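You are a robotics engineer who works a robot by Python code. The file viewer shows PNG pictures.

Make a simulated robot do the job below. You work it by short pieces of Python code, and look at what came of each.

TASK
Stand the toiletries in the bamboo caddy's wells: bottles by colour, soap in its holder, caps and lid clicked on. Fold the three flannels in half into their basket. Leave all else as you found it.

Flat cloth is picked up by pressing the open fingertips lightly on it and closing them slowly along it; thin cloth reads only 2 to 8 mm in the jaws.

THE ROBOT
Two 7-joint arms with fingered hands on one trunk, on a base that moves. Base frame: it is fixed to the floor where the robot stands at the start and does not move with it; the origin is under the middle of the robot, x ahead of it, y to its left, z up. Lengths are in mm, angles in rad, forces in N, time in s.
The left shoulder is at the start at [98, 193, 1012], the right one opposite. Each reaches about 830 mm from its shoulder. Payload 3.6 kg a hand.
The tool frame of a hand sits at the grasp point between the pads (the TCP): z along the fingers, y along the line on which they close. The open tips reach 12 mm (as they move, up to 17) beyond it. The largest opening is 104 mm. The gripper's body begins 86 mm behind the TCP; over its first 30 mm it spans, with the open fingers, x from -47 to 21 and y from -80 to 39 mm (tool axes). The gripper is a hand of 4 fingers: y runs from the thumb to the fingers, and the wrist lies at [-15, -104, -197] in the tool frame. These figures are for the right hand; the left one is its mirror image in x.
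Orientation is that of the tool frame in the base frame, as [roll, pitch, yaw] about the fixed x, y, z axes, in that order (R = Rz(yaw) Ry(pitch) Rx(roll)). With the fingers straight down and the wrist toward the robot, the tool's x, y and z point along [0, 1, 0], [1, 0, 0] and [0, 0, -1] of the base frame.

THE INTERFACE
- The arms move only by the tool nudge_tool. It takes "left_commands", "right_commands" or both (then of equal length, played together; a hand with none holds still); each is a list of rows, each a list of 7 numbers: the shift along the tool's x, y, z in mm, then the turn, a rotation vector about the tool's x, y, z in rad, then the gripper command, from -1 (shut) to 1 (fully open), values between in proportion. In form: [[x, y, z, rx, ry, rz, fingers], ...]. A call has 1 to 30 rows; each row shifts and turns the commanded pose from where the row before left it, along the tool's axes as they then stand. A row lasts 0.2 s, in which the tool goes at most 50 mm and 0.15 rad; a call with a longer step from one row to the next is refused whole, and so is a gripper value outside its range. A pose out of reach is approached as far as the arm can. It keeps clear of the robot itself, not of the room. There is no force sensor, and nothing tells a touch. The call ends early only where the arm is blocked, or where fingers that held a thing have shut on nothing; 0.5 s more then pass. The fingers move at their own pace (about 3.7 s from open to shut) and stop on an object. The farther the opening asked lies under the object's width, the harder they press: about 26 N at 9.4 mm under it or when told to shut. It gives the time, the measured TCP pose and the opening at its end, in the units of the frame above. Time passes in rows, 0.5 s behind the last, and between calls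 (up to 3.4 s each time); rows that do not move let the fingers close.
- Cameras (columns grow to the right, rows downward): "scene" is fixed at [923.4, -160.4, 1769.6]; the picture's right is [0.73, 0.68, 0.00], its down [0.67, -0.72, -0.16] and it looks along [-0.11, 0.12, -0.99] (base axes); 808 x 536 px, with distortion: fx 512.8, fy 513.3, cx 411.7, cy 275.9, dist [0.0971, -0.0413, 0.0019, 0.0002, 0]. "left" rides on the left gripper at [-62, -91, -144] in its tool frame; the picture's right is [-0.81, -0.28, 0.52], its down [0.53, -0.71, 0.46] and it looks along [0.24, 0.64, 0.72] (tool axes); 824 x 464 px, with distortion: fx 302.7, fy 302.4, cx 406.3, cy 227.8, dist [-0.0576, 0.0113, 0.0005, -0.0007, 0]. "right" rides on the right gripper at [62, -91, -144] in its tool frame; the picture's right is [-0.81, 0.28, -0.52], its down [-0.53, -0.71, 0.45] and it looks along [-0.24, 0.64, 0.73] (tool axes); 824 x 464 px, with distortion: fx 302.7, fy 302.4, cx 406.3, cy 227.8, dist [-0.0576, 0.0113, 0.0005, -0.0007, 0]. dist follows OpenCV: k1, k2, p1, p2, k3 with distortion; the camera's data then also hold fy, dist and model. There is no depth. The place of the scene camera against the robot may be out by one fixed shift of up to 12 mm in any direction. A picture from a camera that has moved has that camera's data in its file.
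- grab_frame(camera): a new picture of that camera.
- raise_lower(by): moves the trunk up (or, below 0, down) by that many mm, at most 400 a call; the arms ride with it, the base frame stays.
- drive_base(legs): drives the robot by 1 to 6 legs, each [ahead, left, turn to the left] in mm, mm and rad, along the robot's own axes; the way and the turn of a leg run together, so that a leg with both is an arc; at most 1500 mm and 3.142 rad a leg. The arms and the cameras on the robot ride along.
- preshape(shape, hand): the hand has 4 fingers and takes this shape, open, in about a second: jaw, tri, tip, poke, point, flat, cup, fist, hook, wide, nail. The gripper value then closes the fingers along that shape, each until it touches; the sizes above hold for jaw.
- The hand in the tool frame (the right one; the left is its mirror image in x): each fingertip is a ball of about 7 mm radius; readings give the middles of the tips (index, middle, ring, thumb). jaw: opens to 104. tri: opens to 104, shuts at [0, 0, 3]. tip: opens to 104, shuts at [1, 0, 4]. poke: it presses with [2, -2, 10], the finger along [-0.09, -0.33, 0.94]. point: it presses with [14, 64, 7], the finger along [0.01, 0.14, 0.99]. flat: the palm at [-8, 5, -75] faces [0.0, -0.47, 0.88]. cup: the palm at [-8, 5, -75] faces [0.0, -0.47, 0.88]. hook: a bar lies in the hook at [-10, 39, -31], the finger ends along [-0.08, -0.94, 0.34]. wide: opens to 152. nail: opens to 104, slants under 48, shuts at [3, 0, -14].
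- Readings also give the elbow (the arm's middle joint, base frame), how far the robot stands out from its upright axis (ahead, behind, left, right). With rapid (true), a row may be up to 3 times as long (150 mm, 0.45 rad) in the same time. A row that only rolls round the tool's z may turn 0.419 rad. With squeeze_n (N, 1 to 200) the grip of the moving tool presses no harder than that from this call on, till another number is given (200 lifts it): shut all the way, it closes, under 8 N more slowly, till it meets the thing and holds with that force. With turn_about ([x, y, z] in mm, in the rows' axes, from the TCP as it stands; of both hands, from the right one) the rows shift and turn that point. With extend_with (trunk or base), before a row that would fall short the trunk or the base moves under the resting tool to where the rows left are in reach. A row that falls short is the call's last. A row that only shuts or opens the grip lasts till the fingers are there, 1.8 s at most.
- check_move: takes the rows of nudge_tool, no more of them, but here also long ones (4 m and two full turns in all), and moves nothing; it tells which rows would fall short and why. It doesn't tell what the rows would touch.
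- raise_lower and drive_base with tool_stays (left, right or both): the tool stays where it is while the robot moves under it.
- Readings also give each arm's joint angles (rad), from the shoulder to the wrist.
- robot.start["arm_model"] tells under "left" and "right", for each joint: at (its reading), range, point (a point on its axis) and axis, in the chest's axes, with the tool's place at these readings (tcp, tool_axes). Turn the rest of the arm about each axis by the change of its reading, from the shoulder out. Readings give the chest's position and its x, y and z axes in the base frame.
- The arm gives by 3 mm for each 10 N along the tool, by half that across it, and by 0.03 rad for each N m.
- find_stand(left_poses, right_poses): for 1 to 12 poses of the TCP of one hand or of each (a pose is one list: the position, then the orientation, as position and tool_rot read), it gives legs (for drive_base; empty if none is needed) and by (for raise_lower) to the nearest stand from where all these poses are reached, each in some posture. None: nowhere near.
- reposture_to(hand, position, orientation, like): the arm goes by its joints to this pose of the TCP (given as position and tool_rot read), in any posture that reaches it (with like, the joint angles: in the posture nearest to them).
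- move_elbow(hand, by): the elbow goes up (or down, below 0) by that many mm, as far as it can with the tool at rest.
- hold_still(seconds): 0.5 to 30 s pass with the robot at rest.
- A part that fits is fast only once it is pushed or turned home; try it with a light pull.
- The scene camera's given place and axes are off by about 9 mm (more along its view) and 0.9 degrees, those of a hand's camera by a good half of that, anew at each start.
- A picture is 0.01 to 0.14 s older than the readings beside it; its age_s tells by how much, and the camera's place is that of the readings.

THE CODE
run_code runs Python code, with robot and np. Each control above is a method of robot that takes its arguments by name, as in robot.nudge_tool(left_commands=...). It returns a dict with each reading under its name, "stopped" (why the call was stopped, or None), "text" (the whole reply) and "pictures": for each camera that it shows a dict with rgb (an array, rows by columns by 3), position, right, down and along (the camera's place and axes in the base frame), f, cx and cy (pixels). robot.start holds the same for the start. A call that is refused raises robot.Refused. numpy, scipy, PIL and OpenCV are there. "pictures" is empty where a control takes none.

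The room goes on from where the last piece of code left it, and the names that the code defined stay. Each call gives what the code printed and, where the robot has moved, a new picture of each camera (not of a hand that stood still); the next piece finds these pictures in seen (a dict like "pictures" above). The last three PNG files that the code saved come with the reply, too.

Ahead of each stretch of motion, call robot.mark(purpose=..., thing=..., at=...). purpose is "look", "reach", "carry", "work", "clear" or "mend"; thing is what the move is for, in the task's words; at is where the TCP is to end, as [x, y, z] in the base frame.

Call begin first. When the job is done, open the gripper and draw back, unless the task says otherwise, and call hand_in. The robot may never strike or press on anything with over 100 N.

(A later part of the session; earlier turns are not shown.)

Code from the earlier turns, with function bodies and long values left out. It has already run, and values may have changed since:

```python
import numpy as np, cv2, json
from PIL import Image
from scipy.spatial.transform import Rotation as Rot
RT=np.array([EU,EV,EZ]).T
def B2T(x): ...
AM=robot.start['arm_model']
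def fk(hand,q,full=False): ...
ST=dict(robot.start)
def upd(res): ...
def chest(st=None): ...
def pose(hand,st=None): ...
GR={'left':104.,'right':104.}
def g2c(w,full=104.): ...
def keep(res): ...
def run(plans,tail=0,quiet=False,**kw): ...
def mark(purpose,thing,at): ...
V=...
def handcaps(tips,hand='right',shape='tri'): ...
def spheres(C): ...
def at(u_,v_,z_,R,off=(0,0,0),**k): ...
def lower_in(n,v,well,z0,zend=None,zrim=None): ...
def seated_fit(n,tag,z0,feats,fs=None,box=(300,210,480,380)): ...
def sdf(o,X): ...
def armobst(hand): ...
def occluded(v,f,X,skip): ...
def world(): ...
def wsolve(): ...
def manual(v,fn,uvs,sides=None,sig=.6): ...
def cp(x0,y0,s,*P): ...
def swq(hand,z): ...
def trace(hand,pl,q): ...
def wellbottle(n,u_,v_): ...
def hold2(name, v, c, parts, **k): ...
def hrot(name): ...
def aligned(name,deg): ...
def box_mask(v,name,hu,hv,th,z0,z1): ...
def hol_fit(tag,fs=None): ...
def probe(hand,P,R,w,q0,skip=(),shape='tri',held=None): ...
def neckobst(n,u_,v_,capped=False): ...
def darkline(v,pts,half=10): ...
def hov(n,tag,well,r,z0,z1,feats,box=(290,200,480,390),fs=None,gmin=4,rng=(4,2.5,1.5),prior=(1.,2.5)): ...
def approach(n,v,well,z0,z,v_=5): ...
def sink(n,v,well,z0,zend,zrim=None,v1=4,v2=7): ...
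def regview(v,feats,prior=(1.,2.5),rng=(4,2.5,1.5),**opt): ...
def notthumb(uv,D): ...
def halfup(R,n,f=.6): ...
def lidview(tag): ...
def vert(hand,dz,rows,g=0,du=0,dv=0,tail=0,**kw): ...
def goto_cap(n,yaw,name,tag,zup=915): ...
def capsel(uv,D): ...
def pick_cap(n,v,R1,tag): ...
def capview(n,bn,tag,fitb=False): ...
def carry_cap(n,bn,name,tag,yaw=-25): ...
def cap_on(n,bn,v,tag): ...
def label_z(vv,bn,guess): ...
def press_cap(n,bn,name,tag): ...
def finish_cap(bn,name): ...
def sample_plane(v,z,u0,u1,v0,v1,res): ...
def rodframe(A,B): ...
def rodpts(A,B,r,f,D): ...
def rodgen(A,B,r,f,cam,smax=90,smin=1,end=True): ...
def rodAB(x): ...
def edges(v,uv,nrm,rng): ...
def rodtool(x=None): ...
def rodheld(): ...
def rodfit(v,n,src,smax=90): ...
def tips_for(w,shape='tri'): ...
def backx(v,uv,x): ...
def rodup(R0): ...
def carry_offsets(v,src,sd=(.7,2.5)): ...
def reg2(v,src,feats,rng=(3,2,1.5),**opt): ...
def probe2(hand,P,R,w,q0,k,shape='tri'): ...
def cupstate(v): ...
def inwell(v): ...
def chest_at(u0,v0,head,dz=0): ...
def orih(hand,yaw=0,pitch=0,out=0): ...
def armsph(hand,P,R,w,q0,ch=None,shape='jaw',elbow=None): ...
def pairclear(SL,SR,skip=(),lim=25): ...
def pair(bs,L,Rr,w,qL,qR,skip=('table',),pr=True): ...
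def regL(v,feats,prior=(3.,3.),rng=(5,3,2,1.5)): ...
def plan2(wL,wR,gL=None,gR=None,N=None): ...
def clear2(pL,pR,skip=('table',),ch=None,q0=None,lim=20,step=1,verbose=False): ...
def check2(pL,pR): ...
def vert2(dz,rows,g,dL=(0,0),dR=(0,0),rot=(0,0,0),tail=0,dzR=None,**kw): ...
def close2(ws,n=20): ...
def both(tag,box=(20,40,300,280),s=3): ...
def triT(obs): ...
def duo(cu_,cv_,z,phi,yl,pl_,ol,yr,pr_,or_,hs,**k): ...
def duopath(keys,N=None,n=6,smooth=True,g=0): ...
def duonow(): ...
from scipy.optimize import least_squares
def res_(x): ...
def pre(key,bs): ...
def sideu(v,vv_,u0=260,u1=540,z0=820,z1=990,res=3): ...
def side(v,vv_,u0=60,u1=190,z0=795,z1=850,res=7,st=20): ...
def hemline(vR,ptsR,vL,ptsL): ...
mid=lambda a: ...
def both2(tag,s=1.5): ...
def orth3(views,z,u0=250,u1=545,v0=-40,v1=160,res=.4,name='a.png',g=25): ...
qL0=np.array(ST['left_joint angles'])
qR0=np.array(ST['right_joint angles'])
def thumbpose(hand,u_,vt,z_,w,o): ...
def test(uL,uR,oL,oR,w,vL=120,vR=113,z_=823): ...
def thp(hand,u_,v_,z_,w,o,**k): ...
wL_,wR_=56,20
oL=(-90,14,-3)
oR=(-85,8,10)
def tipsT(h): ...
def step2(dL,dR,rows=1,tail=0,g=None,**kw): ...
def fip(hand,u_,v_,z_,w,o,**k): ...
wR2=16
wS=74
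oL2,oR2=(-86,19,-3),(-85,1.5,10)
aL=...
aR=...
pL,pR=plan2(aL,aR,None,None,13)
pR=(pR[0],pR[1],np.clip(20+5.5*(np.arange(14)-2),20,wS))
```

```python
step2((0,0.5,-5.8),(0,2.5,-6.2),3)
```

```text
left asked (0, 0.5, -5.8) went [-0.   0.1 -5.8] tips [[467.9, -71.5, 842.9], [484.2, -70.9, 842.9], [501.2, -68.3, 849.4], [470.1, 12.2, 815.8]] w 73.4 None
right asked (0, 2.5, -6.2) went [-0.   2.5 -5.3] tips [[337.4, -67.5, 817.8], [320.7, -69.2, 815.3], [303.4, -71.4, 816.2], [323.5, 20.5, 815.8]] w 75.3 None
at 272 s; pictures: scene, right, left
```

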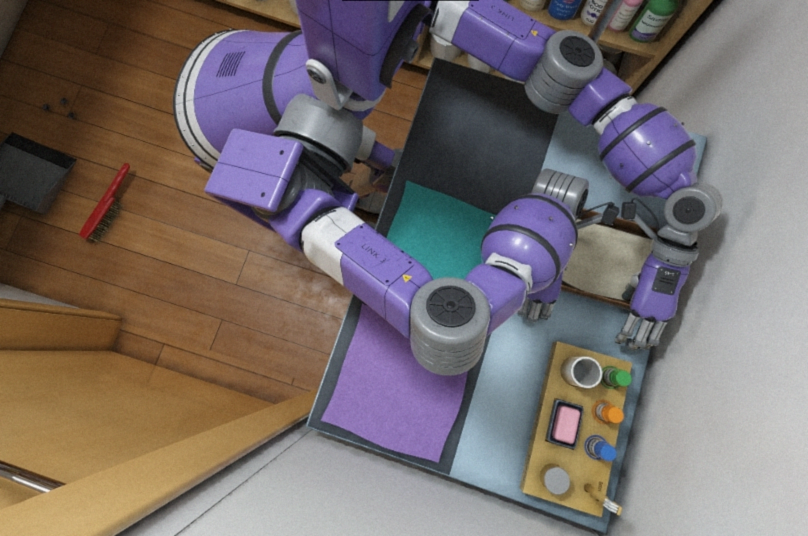

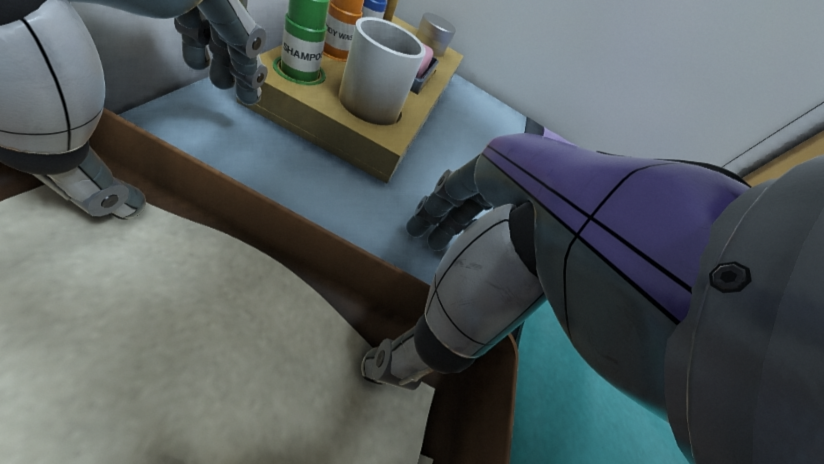

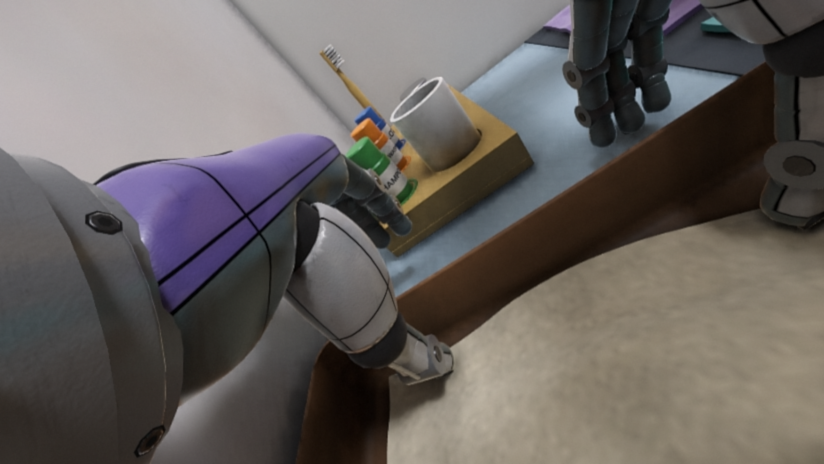

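```python
def seq2(seqL,seqR,tail=0,**kw):
    cm={};p0={}
    for h,sq in(('left',seqL),('right',seqR)):
        p,R_=pose(h);p0[h]=p.copy();gg=g2c(GR[h])
        cm[h+'_commands']=[[*map(float,(RT@np.array(d,float))@R_),0,0,0,gg] for d in sq]+[[0,0,0,0,0,0,gg]]*tail
    res=upd(robot.nudge_tool(**cm,**kw));keep(res)
    for h,sq in(('left',seqL),('right',seqR)):
        p,R_=pose(h);print(h,'asked',np.sum(sq,0),'went',((p-p0[h])@RT).round(1),'thumb',tipsT(h)[3].tolist(),'w',ST[h+'_grip_width'],res['stopped'])
seq2([(0,0,-1.5)]+[(0,3.5,0)]*4,[(0,0,-.7)]+[(0,3,0)]*4)
both2('f22')
orth3(('R_f22','L_f22','S_f22'),812,res=.4,name='b.png')
```

```text
left asked [ 0.  14.  -1.5] went [ 0.  14.2 -0.3] thumb [469.9, 26.4, 815.4] w 75.0 None
right asked [ 0.  12.  -0.7] went [ 0.1 12.  -0.9] thumb [324.1, 32.0, 815.2] w 72.4 None
at 274 s; pictures: scene, right, left, a.png, b.png
```

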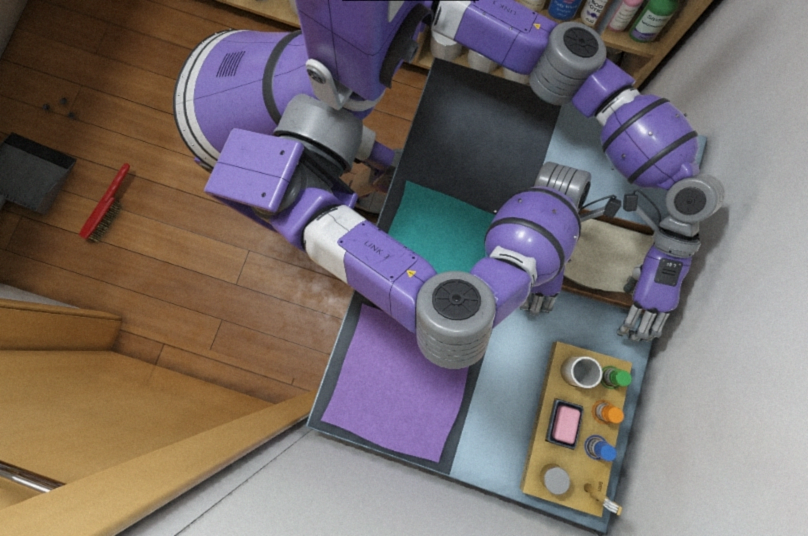

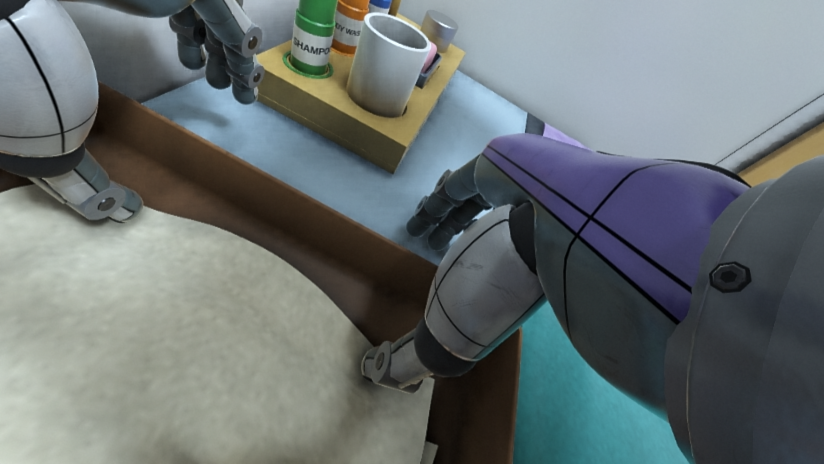

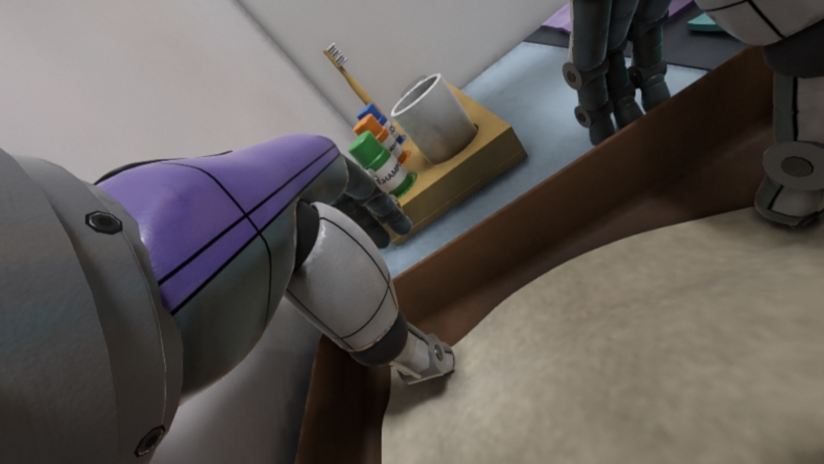

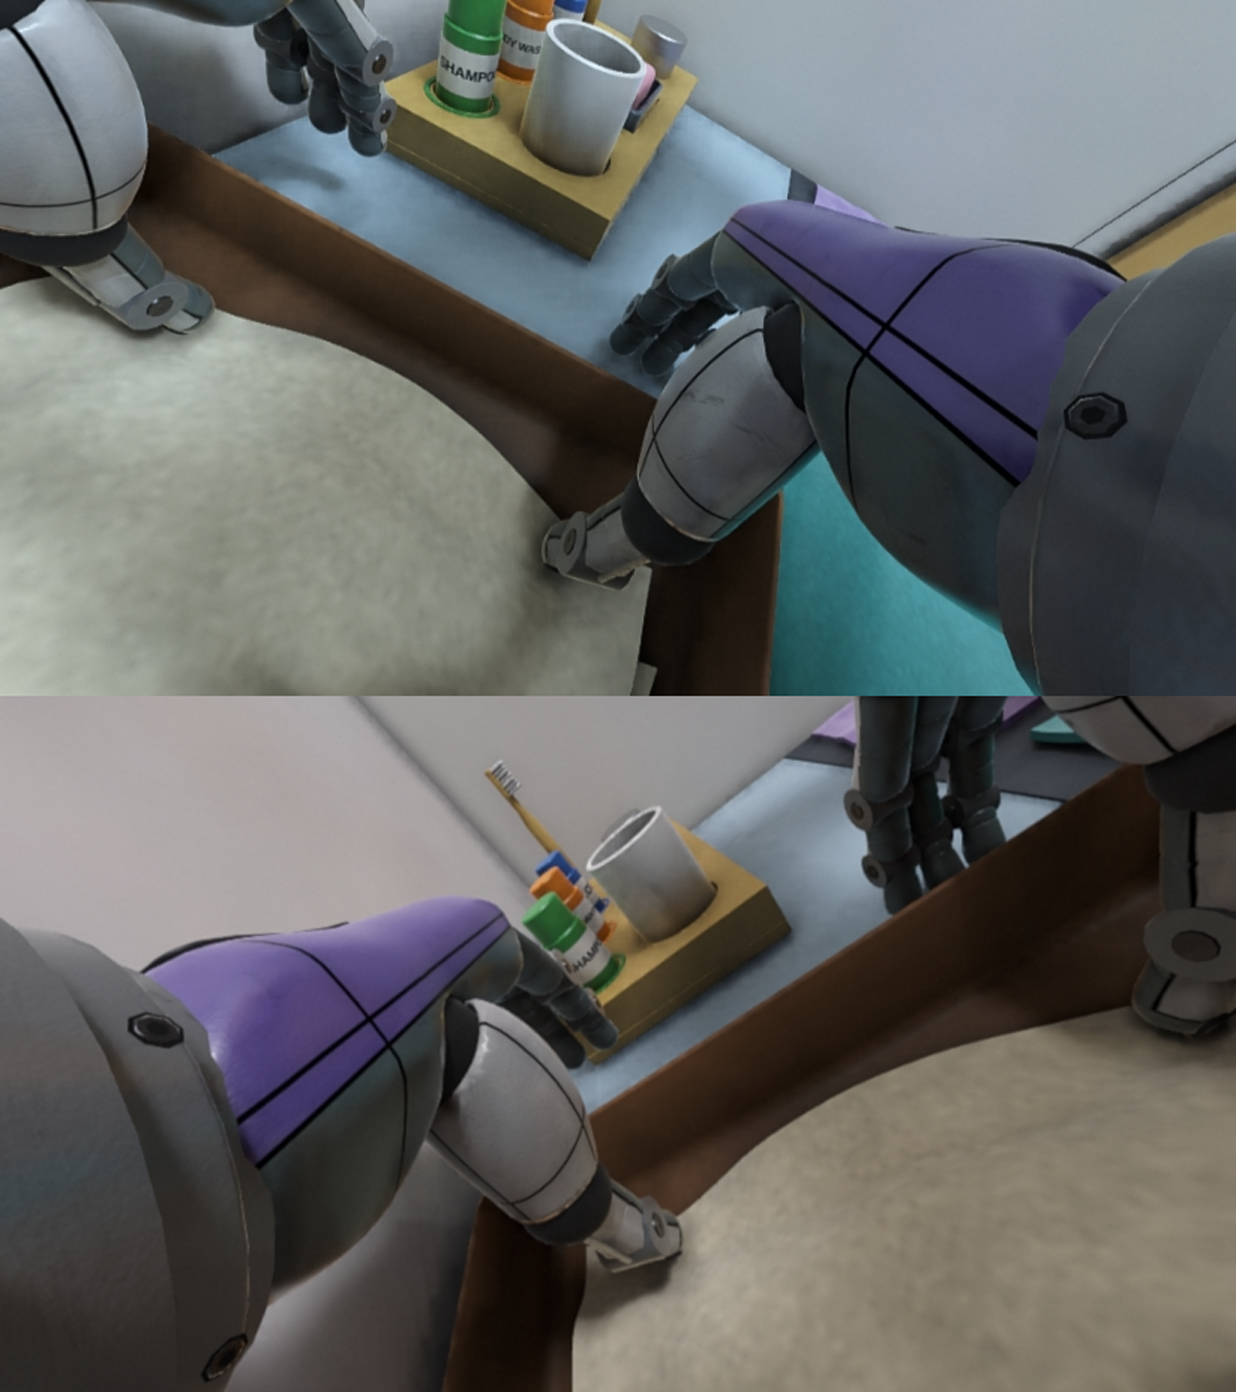

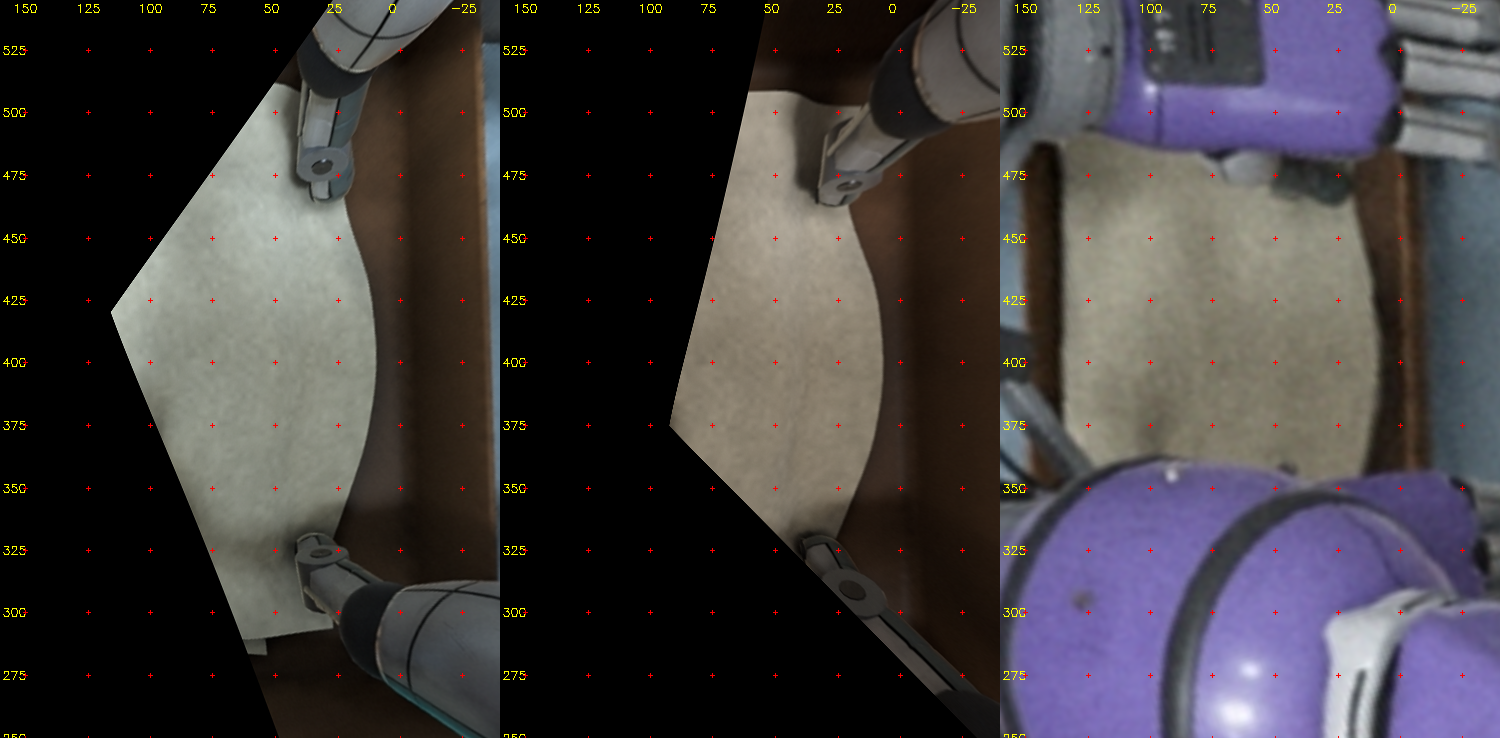

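```python
seq2([(0,3.8,0)]*5,[(0,3.6,0)]*5)
both2('f23')
orth3(('R_f23','L_f23','S_f23'),812,res=.4,name='b.png')
```

```text
left asked [ 0. 19.  0.] went [ 0.4 18.8  0. ] thumb [469.1, 46.3, 815.5] w 73.8 None
right asked [ 0. 18.  0.] went [-0.5 18.6  0.4] thumb [323.7, 50.5, 815.5] w 73.6 None
at 275 s; pictures: scene, right, left, a.png, b.png
```

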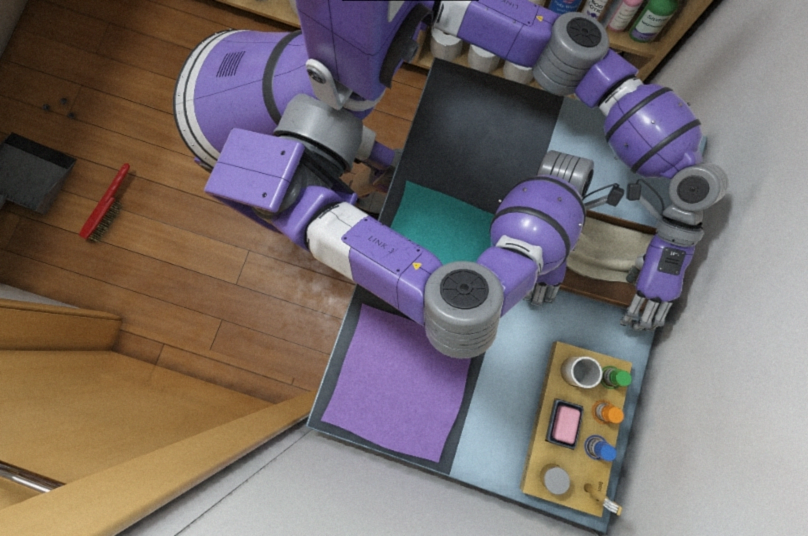

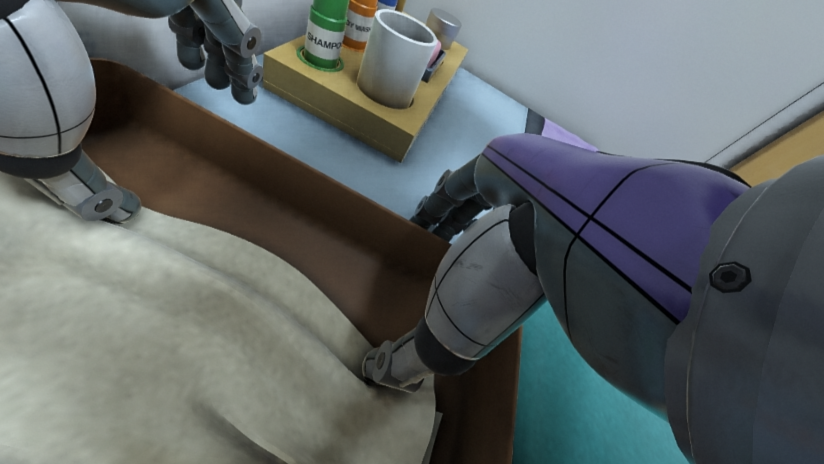

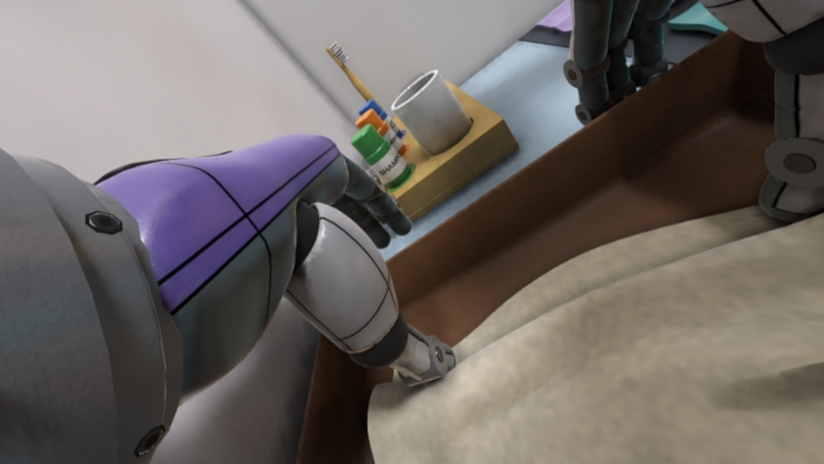

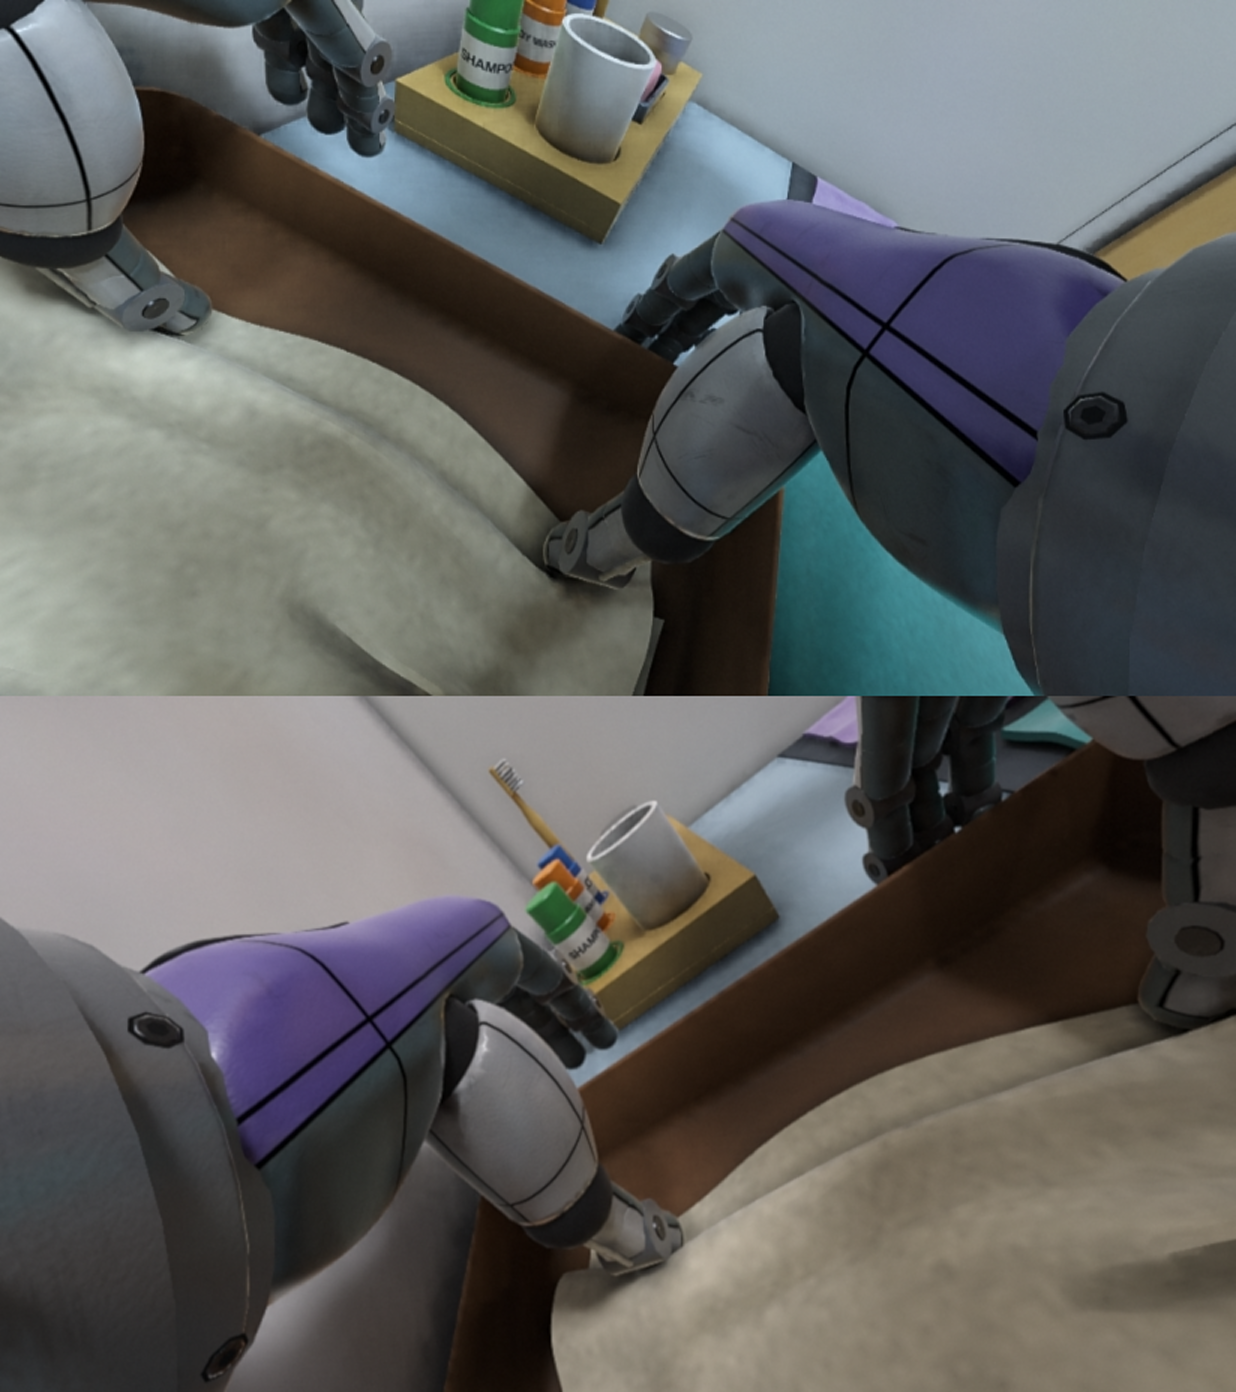

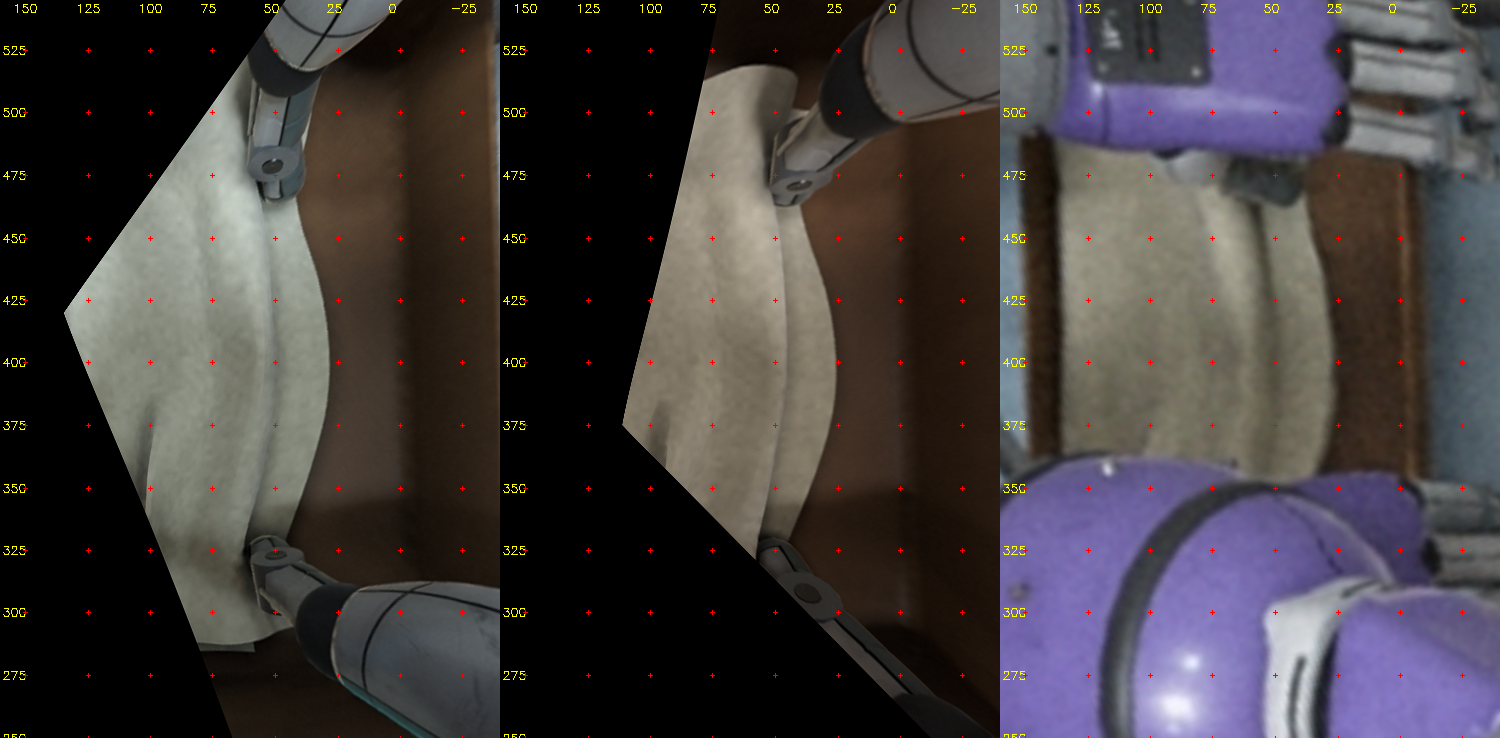

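```python
def seqg(seqL,seqR,gs,tail=0,**kw):
    cm={};p0={}
    for h,sq in(('left',seqL),('right',seqR)):
        p,R_=pose(h);p0[h]=p.copy();g_=gs[h] if isinstance(gs,dict) else gs
        cm[h+'_commands']=[[*map(float,(RT@np.array(d,float))@R_),0,0,0,g2c(g)] for d,g in zip(sq,g_)]+[[0,0,0,0,0,0,g2c(g_[-1])]]*tail;GR[h]=g_[-1]
    res=upd(robot.nudge_tool(**cm,**kw));keep(res)
    for h,sq in(('left',seqL),('right',seqR)):
        p,R_=pose(h);print(h,'asked',np.sum(sq,0).round(1),'went',((p-p0[h])@RT).round(1),'tips',tipsT(h)[[1,3]].tolist(),'w',ST[h+'_grip_width'],res['stopped'])
print(tipsT('left'),tipsT('right'))
# opening by dw moves the thumb along the tool's -y by dw/2 (down by sin(pitch))
n=6;dw=(101-74)/n
sL=[(0,0,5.8)]+[(0,2.3,dw/2*np.sin(np.radians(19)))]*n
sR=[(0,0,5.0)]+[(0,2.3,dw/2*np.sin(np.radians(1.5))+.1)]*n
seqg(sL,sR,[74]+list(74+dw*np.arange(1,n+1)))
both2('f24')
orth3(('R_f24','L_f24','S_f24'),815,res=.4,name='b.png')
```

```text
[[468.6 -38.5 842.7]
 [484.9 -37.8 842.6]
 [502.  -35.2 849.1]
 [469.1  46.3 815.5]] [[337.1 -37.  817.3]
 [320.4 -38.6 814.8]
 [303.  -40.9 815.7]
 [323.7  50.5 815.5]]
left asked [ 0.  13.8 10.2] went [ 0.  13.6  8.5] tips [[486.3, -36.5, 856.7], [468.4, 71.7, 820.2]] w 95.4 None
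right asked [ 0.  13.8  6. ] went [-0.  13.6  5.3] tips [[320.1, -39.6, 820.5], [323.0, 77.2, 821.0]] w 96.6 None
at 277 s; pictures: scene, right, left, a.png, b.png
```

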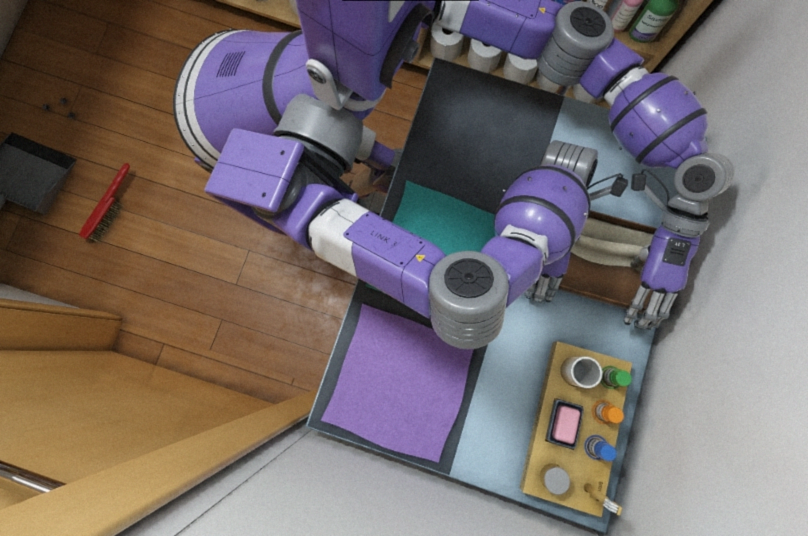

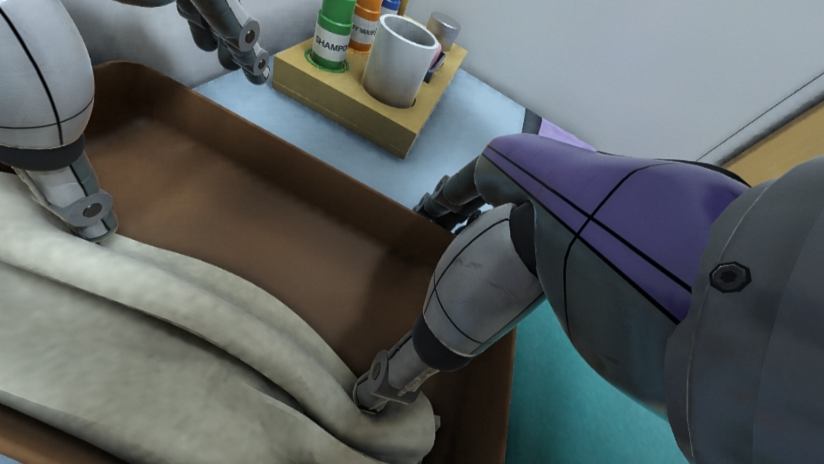

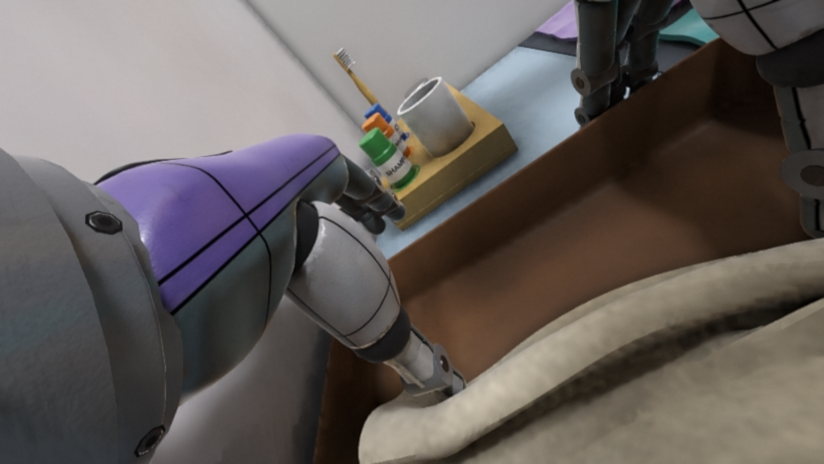

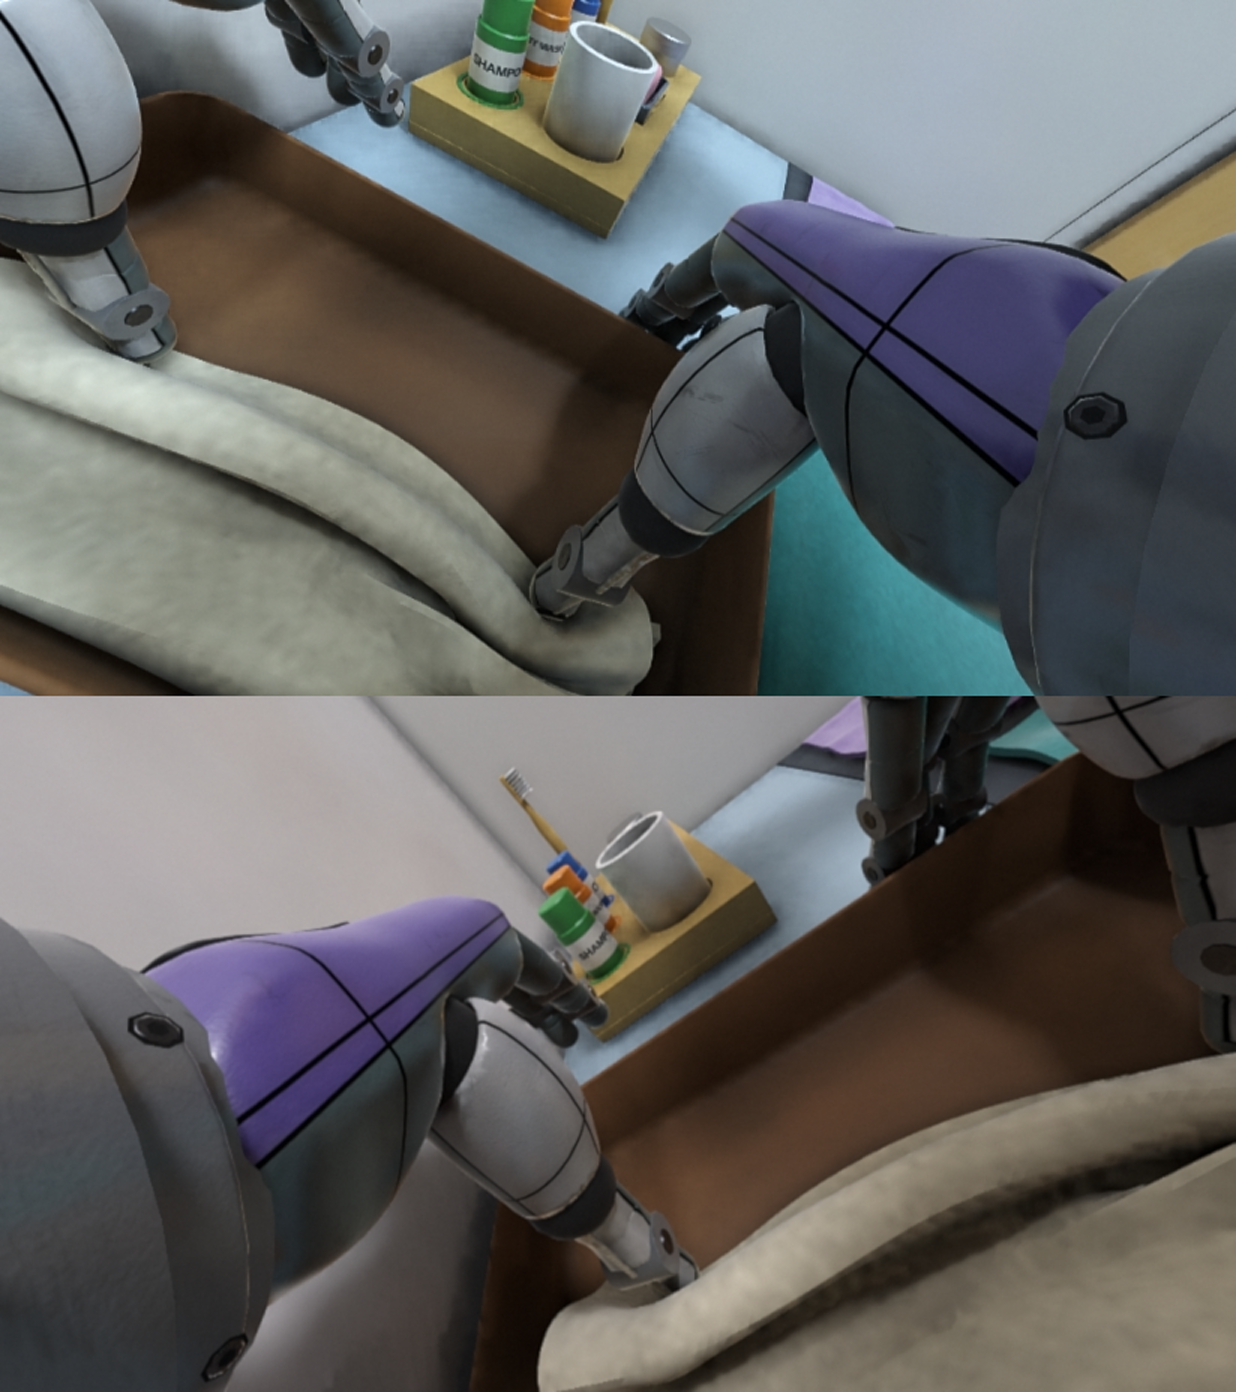

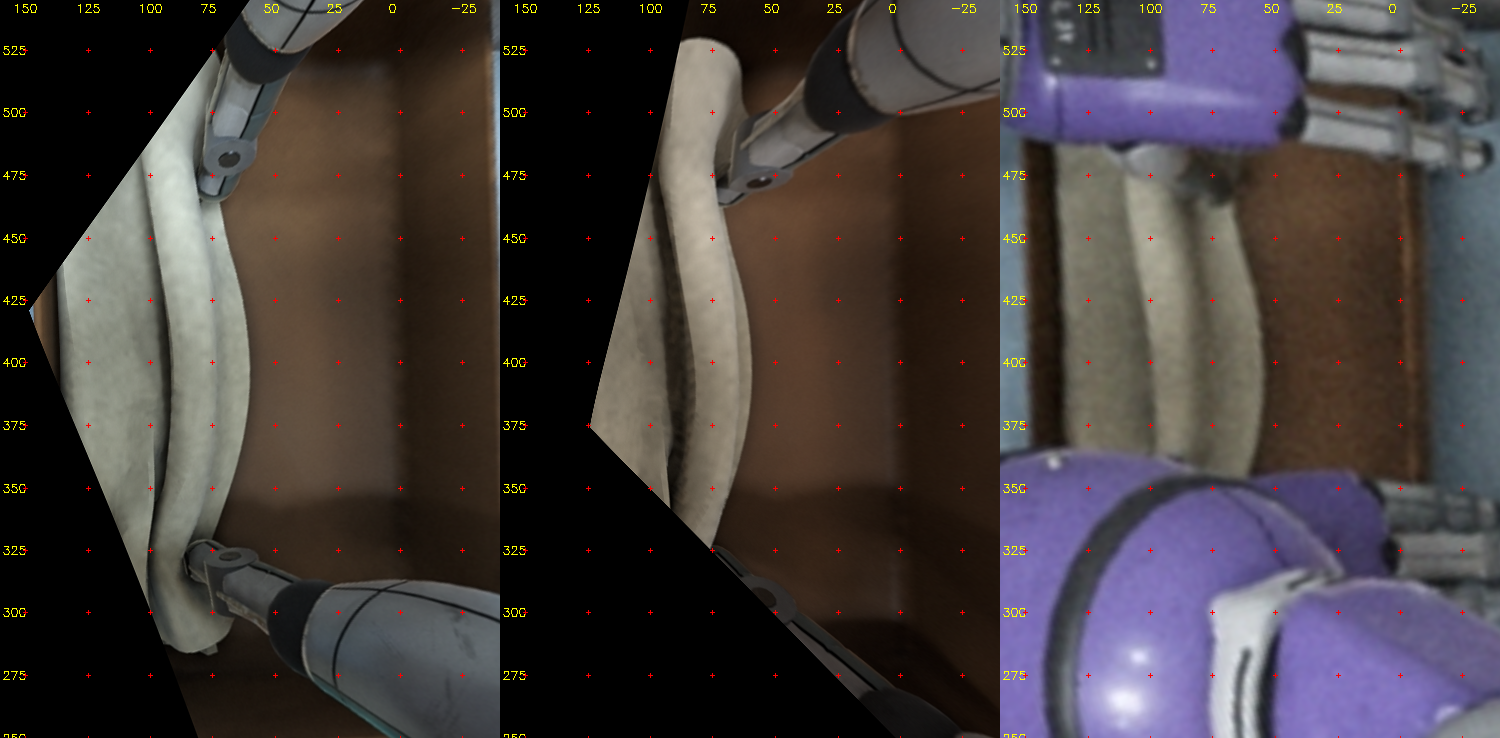

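```python
am=robot.start['arm_model']['left'];print({k:(v if k not in('joints',) else [(j['range']) for j in v]) for k,v in am.items()} if isinstance(am,dict) else am)
Image.fromarray(cv2.resize(V['S_f24'][1]['rgb'][190:330,520:700],None,fx=6,fy=6,interpolation=cv2.INTER_CUBIC)).save('b.png')
a_=cv2.resize(V['R_f24'][1]['rgb'][300:464,250:500],None,fx=5,fy=5,interpolation=cv2.INTER_CUBIC)
Image.fromarray((255*(a_/255.)**.7).astype('uint8')).save('a.png')
```

```text
{'at': [2.30191, 0.83793, -1.14825, 1.93941, 1.22138, -1.68407, 1.00164], 'range': [[-1.15192, 2.96706], [-0.40143, 2.56563], [-2.56563, 2.56563], [0.03491, 2.51327], [-2.86234, 2.86234], [-2.00713, 2.00713], [-3.00197, 3.00197]], 'point': [[20.0, 124.6, 0.0], [20.0, 192.6, 0.0], [66.6, 262.2, 41.8], [182.1, 406.7, 161.5], [201.4, 343.4, 231.9], [208.4, 179.5, 338.9], [261.4, 179.5, 324.0]], 'axis': [[0.0, -1.0, 0.0], [-0.6677, 0.0, 0.7444], [-0.498, -0.7433, -0.4467], [0.8359, -0.2744, -0.4754], [-0.0359, 0.8369, -0.5461], [-0.2285, -0.5389, -0.8108], [-0.9626, 0.0005, 0.271]], 'slides': [False, False, False, False, False, False, False], 'tcp': [411.0, 164.4, 245.2], 'tool_axes': [[0.0005, 1.0, 0.0], [0.7957, -0.0004, 0.6057], [0.6057, -0.0003, -0.7957]]}
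at 277 s; pictures: b.png, a.png
```

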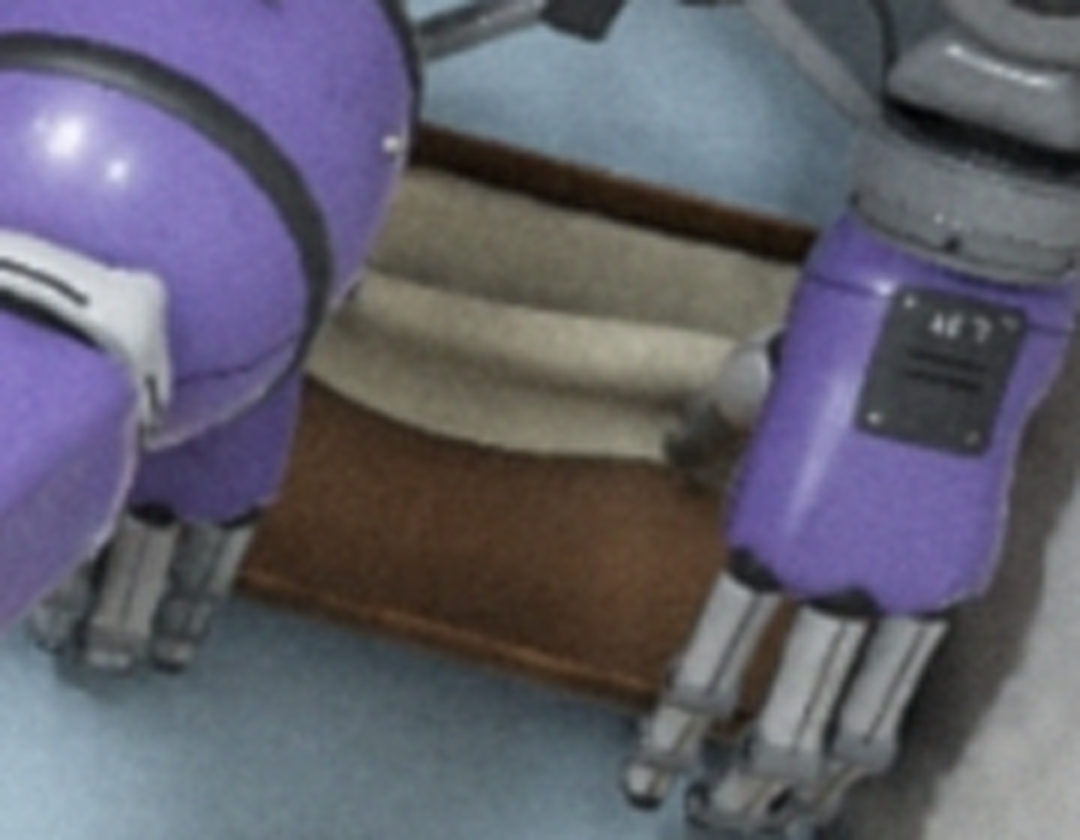

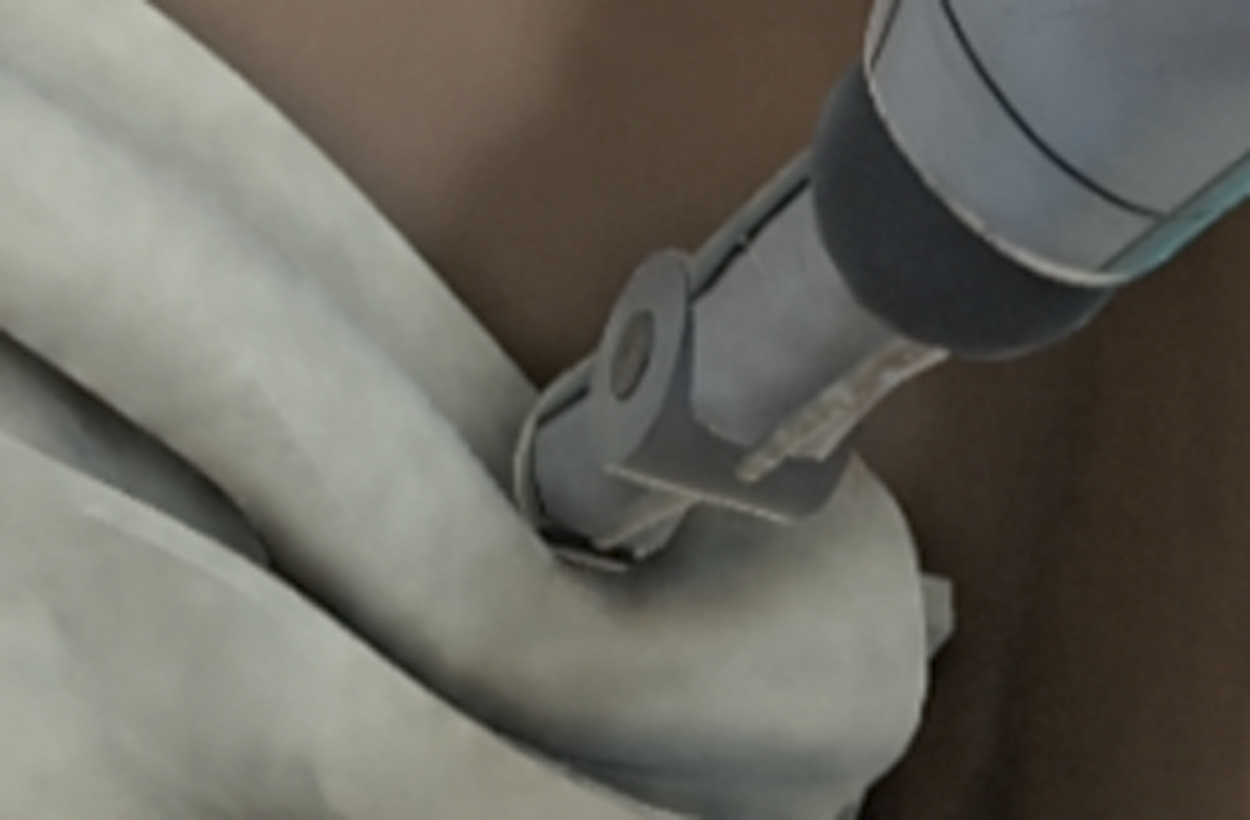

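```python
def armsph2(hand,P,R_,w,q0,ez=None,ch=None):
    tp=np.array(tips_for(w,'jaw'),float)
    if hand=='left': tp[:,0]*=-1
    Sp=spheres(handcaps(tp,hand));X=B2T(P+Sp[:,:3]@R_.T)
    c_,Rch=ch or chest();Pc=(P-c_)@Rch;Rcc=Rch.T@R_;rg=np.array(AM[hand]['range'])
    def f(q):
        p,r,pts,_=fk(hand,q,True);e=[(p-Pc),300*Rot.from_matrix(r@Rcc.T).as_rotvec(),0.5*(q-q0)]
        if ez is not None: e.append([.2*((c_+Rch@pts[3])[2]-ez)])
        return np.concatenate(e)
    s=least_squares(f,q0,bounds=(rg[:,0],rg[:,1]));p,r,pts,_=fk(hand,s.x,True);E,Wp,Sh=[c_+Rch@pts[i] for i in(3,5,1)]
    A=np.array([B2T(E+(Wp-E)*x) for x in(0,.25,.5,.75,1)]+[B2T(Sh+(E-Sh)*x) for x in(.33,.67)])
    return np.c_[np.r_[X,A],np.r_[Sp[:,3],70,60,72,62,55,55,55]],s.x,np.linalg.norm(s.fun[:6]),B2T(E)
qL0=np.array(ST['left_joint angles']);qR0=np.array(ST['right_joint angles'])
for vc,w in ((95,26),(65,80),(40,60)):
  for ez in (None,940,1050,1090):
    for oL_,oR_,uL_,uR_ in (((-90,1,0),(-85,0,8),468,322),):
        a=at(uL_,vc,822,orih('left',*oL_));b_=at(uR_,vc,822,orih('right',*oR_))
        SL,qL,eL,EL=armsph2('left',a['p'],a['R'],w,qL0,ez);SR,qR,eR,ER=armsph2('right',b_['p'],b_['R'],w,qR0)
        print(vc,w,ez,pairclear(SL,SR,('table',),15),round(eL,1),EL.round(),qL.round(2))
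```

```text
95 26 None {'LR': (-19.4, 72, 18), 'Lback': 9.0, 'RbN': 13.7, 'LbL': 5.7, 'RbL': 0.8} 0.0 [ 228.  340. 1003.] [ 2.18  0.15 -1.41  0.7   1.99 -1.27 -1.05]
95 26 940 {'LR': (-48.0, 72, 18), 'Lback': 9.1, 'RbN': 13.7, 'LbL': 5.7, 'RbL': 0.8} 0.1 [215. 283. 941.] [ 1.9  -0.1  -0.26  0.71  0.86 -1.67 -1.1 ]
95 26 1050 {'LR': (-14.6, 72, 55), 'Lback': 9.0, 'RbN': 13.7, 'LbL': 5.7, 'RbL': 0.8} 0.0 [ 226.  333. 1050.] [ 2.38  0.12 -2.04  0.7   2.64 -1.11 -1.21]
95 26 1090 {'LR': (-16.2, 72, 55), 'Lback': 10.9, 'RbN': 13.7, 'LbL': 5.7, 'RbL': 0.8} 1.6 [ 224.  327. 1065.] [ 2.45  0.1  -2.24  0.73  2.86 -1.07 -1.28]
65 80 None {'LR': (-20.0, 72, 18), 'Lback': 9.0, 'RbN': 13.4, 'LbL': 12.4, 'RbL': 7.0, 'LbR': 6.0, 'RbR': 9.9} 0.0 [ 227.  308. 1005.] [ 2.18  0.05 -1.41  0.59  1.98 -1.27 -1.06]
65 80 940 {'LR': (-47.9, 72, 18), 'Lback': 10.6, 'RbN': 13.4, 'LbL': 12.4, 'RbL': 7.0, 'LbR': 6.0, 'RbR': 9.9} 1.4 [211. 253. 952.] [ 1.92 -0.21 -0.09  0.62  0.66 -1.66 -1.15]
65 80 1050 {'LR': (-17.0, 72, 55), 'Lback': 9.0, 'RbN': 13.4, 'LbL': 12.4, 'RbL': 7.0, 'LbR': 6.0, 'RbR': 9.9} 0.0 [ 224.  298. 1050.] [ 2.39  0.01 -2.17  0.59  2.8  -1.11 -1.24]
65 80 1090 {'LR': (-16.4, 72, 55), 'Lback': 11.9, 'RbN': 13.4, 'LbL': 12.4, 'RbL': 7.0, 'LbR': 6.0, 'RbR': 9.9} 2.5 [ 223.  301. 1057.] [ 2.42  0.01 -2.23  0.64  2.86 -1.08 -1.25]
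40 60 None {'LR': (-24.0, 72, 18), 'Lback': 9.0, 'RbN': 12.2, 'LbR': -9.8, 'RbR': -7.1} 0.0 [ 222.  272. 1009.] [ 2.19 -0.06 -1.4   0.44  1.98 -1.29 -1.1 ]
40 60 940 {'LR': (-41.7, 72, 18), 'Lback': 13.1, 'RbN': 12.2, 'LbR': -9.8, 'RbR': -7.1} 3.5 [209. 240. 964.] [ 1.96 -0.26 -0.08  0.54  0.64 -1.6  -1.14]
40 60 1050 {'LR': (-20.7, 72, 55), 'Lback': 10.2, 'RbN': 12.2, 'LbR': -9.8, 'RbR': -7.1} 1.0 [ 220.  269. 1041.] [ 2.37 -0.09 -2.22  0.47  2.86 -1.14 -1.24]
40 60 1090 {'LR': (-18.1, 72, 55), 'Lback': 13.6, 'RbN': 12.2, 'LbR': -9.8, 'RbR': -7.1} 3.9 [ 221.  277. 1049.] [ 2.39 -0.06 -2.22  0.54  2.86 -1.1  -1.23]
at 277 s; pictures: none, as the robot has not moved
```

```python
for dv in (6,-25,-40,-52):
    P1,R1=pose('left');P2,R2=pose('right');d=RT@np.array([0,dv,-2.5])
    SL,qL,eL,EL=armsph('left',P1+d,R1,97,qL0);SR,qR,eR,ER=armsph('right',P2+d,R2,97,qR0);print(dv,pairclear(SL,SR,('table',),25),qL,EL.round(),qR,ER.round())
```

```text
6 {'LR': (19.3, 18, 18), 'Lback': 24.6, 'RbN': 22.0, 'LbR': 12.9, 'RbR': 2.0} [ 2.07  0.17 -1.29  0.83  2.05 -1.01 -1.05] [226. 346. 975.] [ 2.62  0.27 -2.05  1.82 -1.59  1.76 -0.21] [ 180. -121. 1121.]
-25 {'LR': (19.3, 18, 18), 'Lback': 24.6} [ 2.09  0.07 -1.29  0.73  2.05 -1.   -1.06] [226. 315. 978.] [ 2.64  0.36 -2.08  1.88 -1.63  1.74 -0.24] [ 171. -148. 1123.]
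-40 {'LR': (19.3, 18, 18), 'Lback': 24.6, 'Lcaddy': 24.2, 'RbR': 21.6} [ 2.09  0.02 -1.29  0.67  2.05 -1.   -1.07] [225. 298. 981.] [ 2.65  0.4  -2.09  1.9  -1.65  1.73 -0.26] [ 166. -160. 1123.]
-52 {'LR': (19.3, 18, 18), 'Lback': 24.6, 'Lcaddy': 15.6, 'LbR': 13.1, 'RbR': 13.7} [ 2.1  -0.03 -1.29  0.6   2.06 -1.   -1.09] [223. 283. 983.] [ 2.66  0.43 -2.1   1.92 -1.66  1.73 -0.27] [ 161. -170. 1124.]
at 277 s; pictures: none, as the robot has not moved
```

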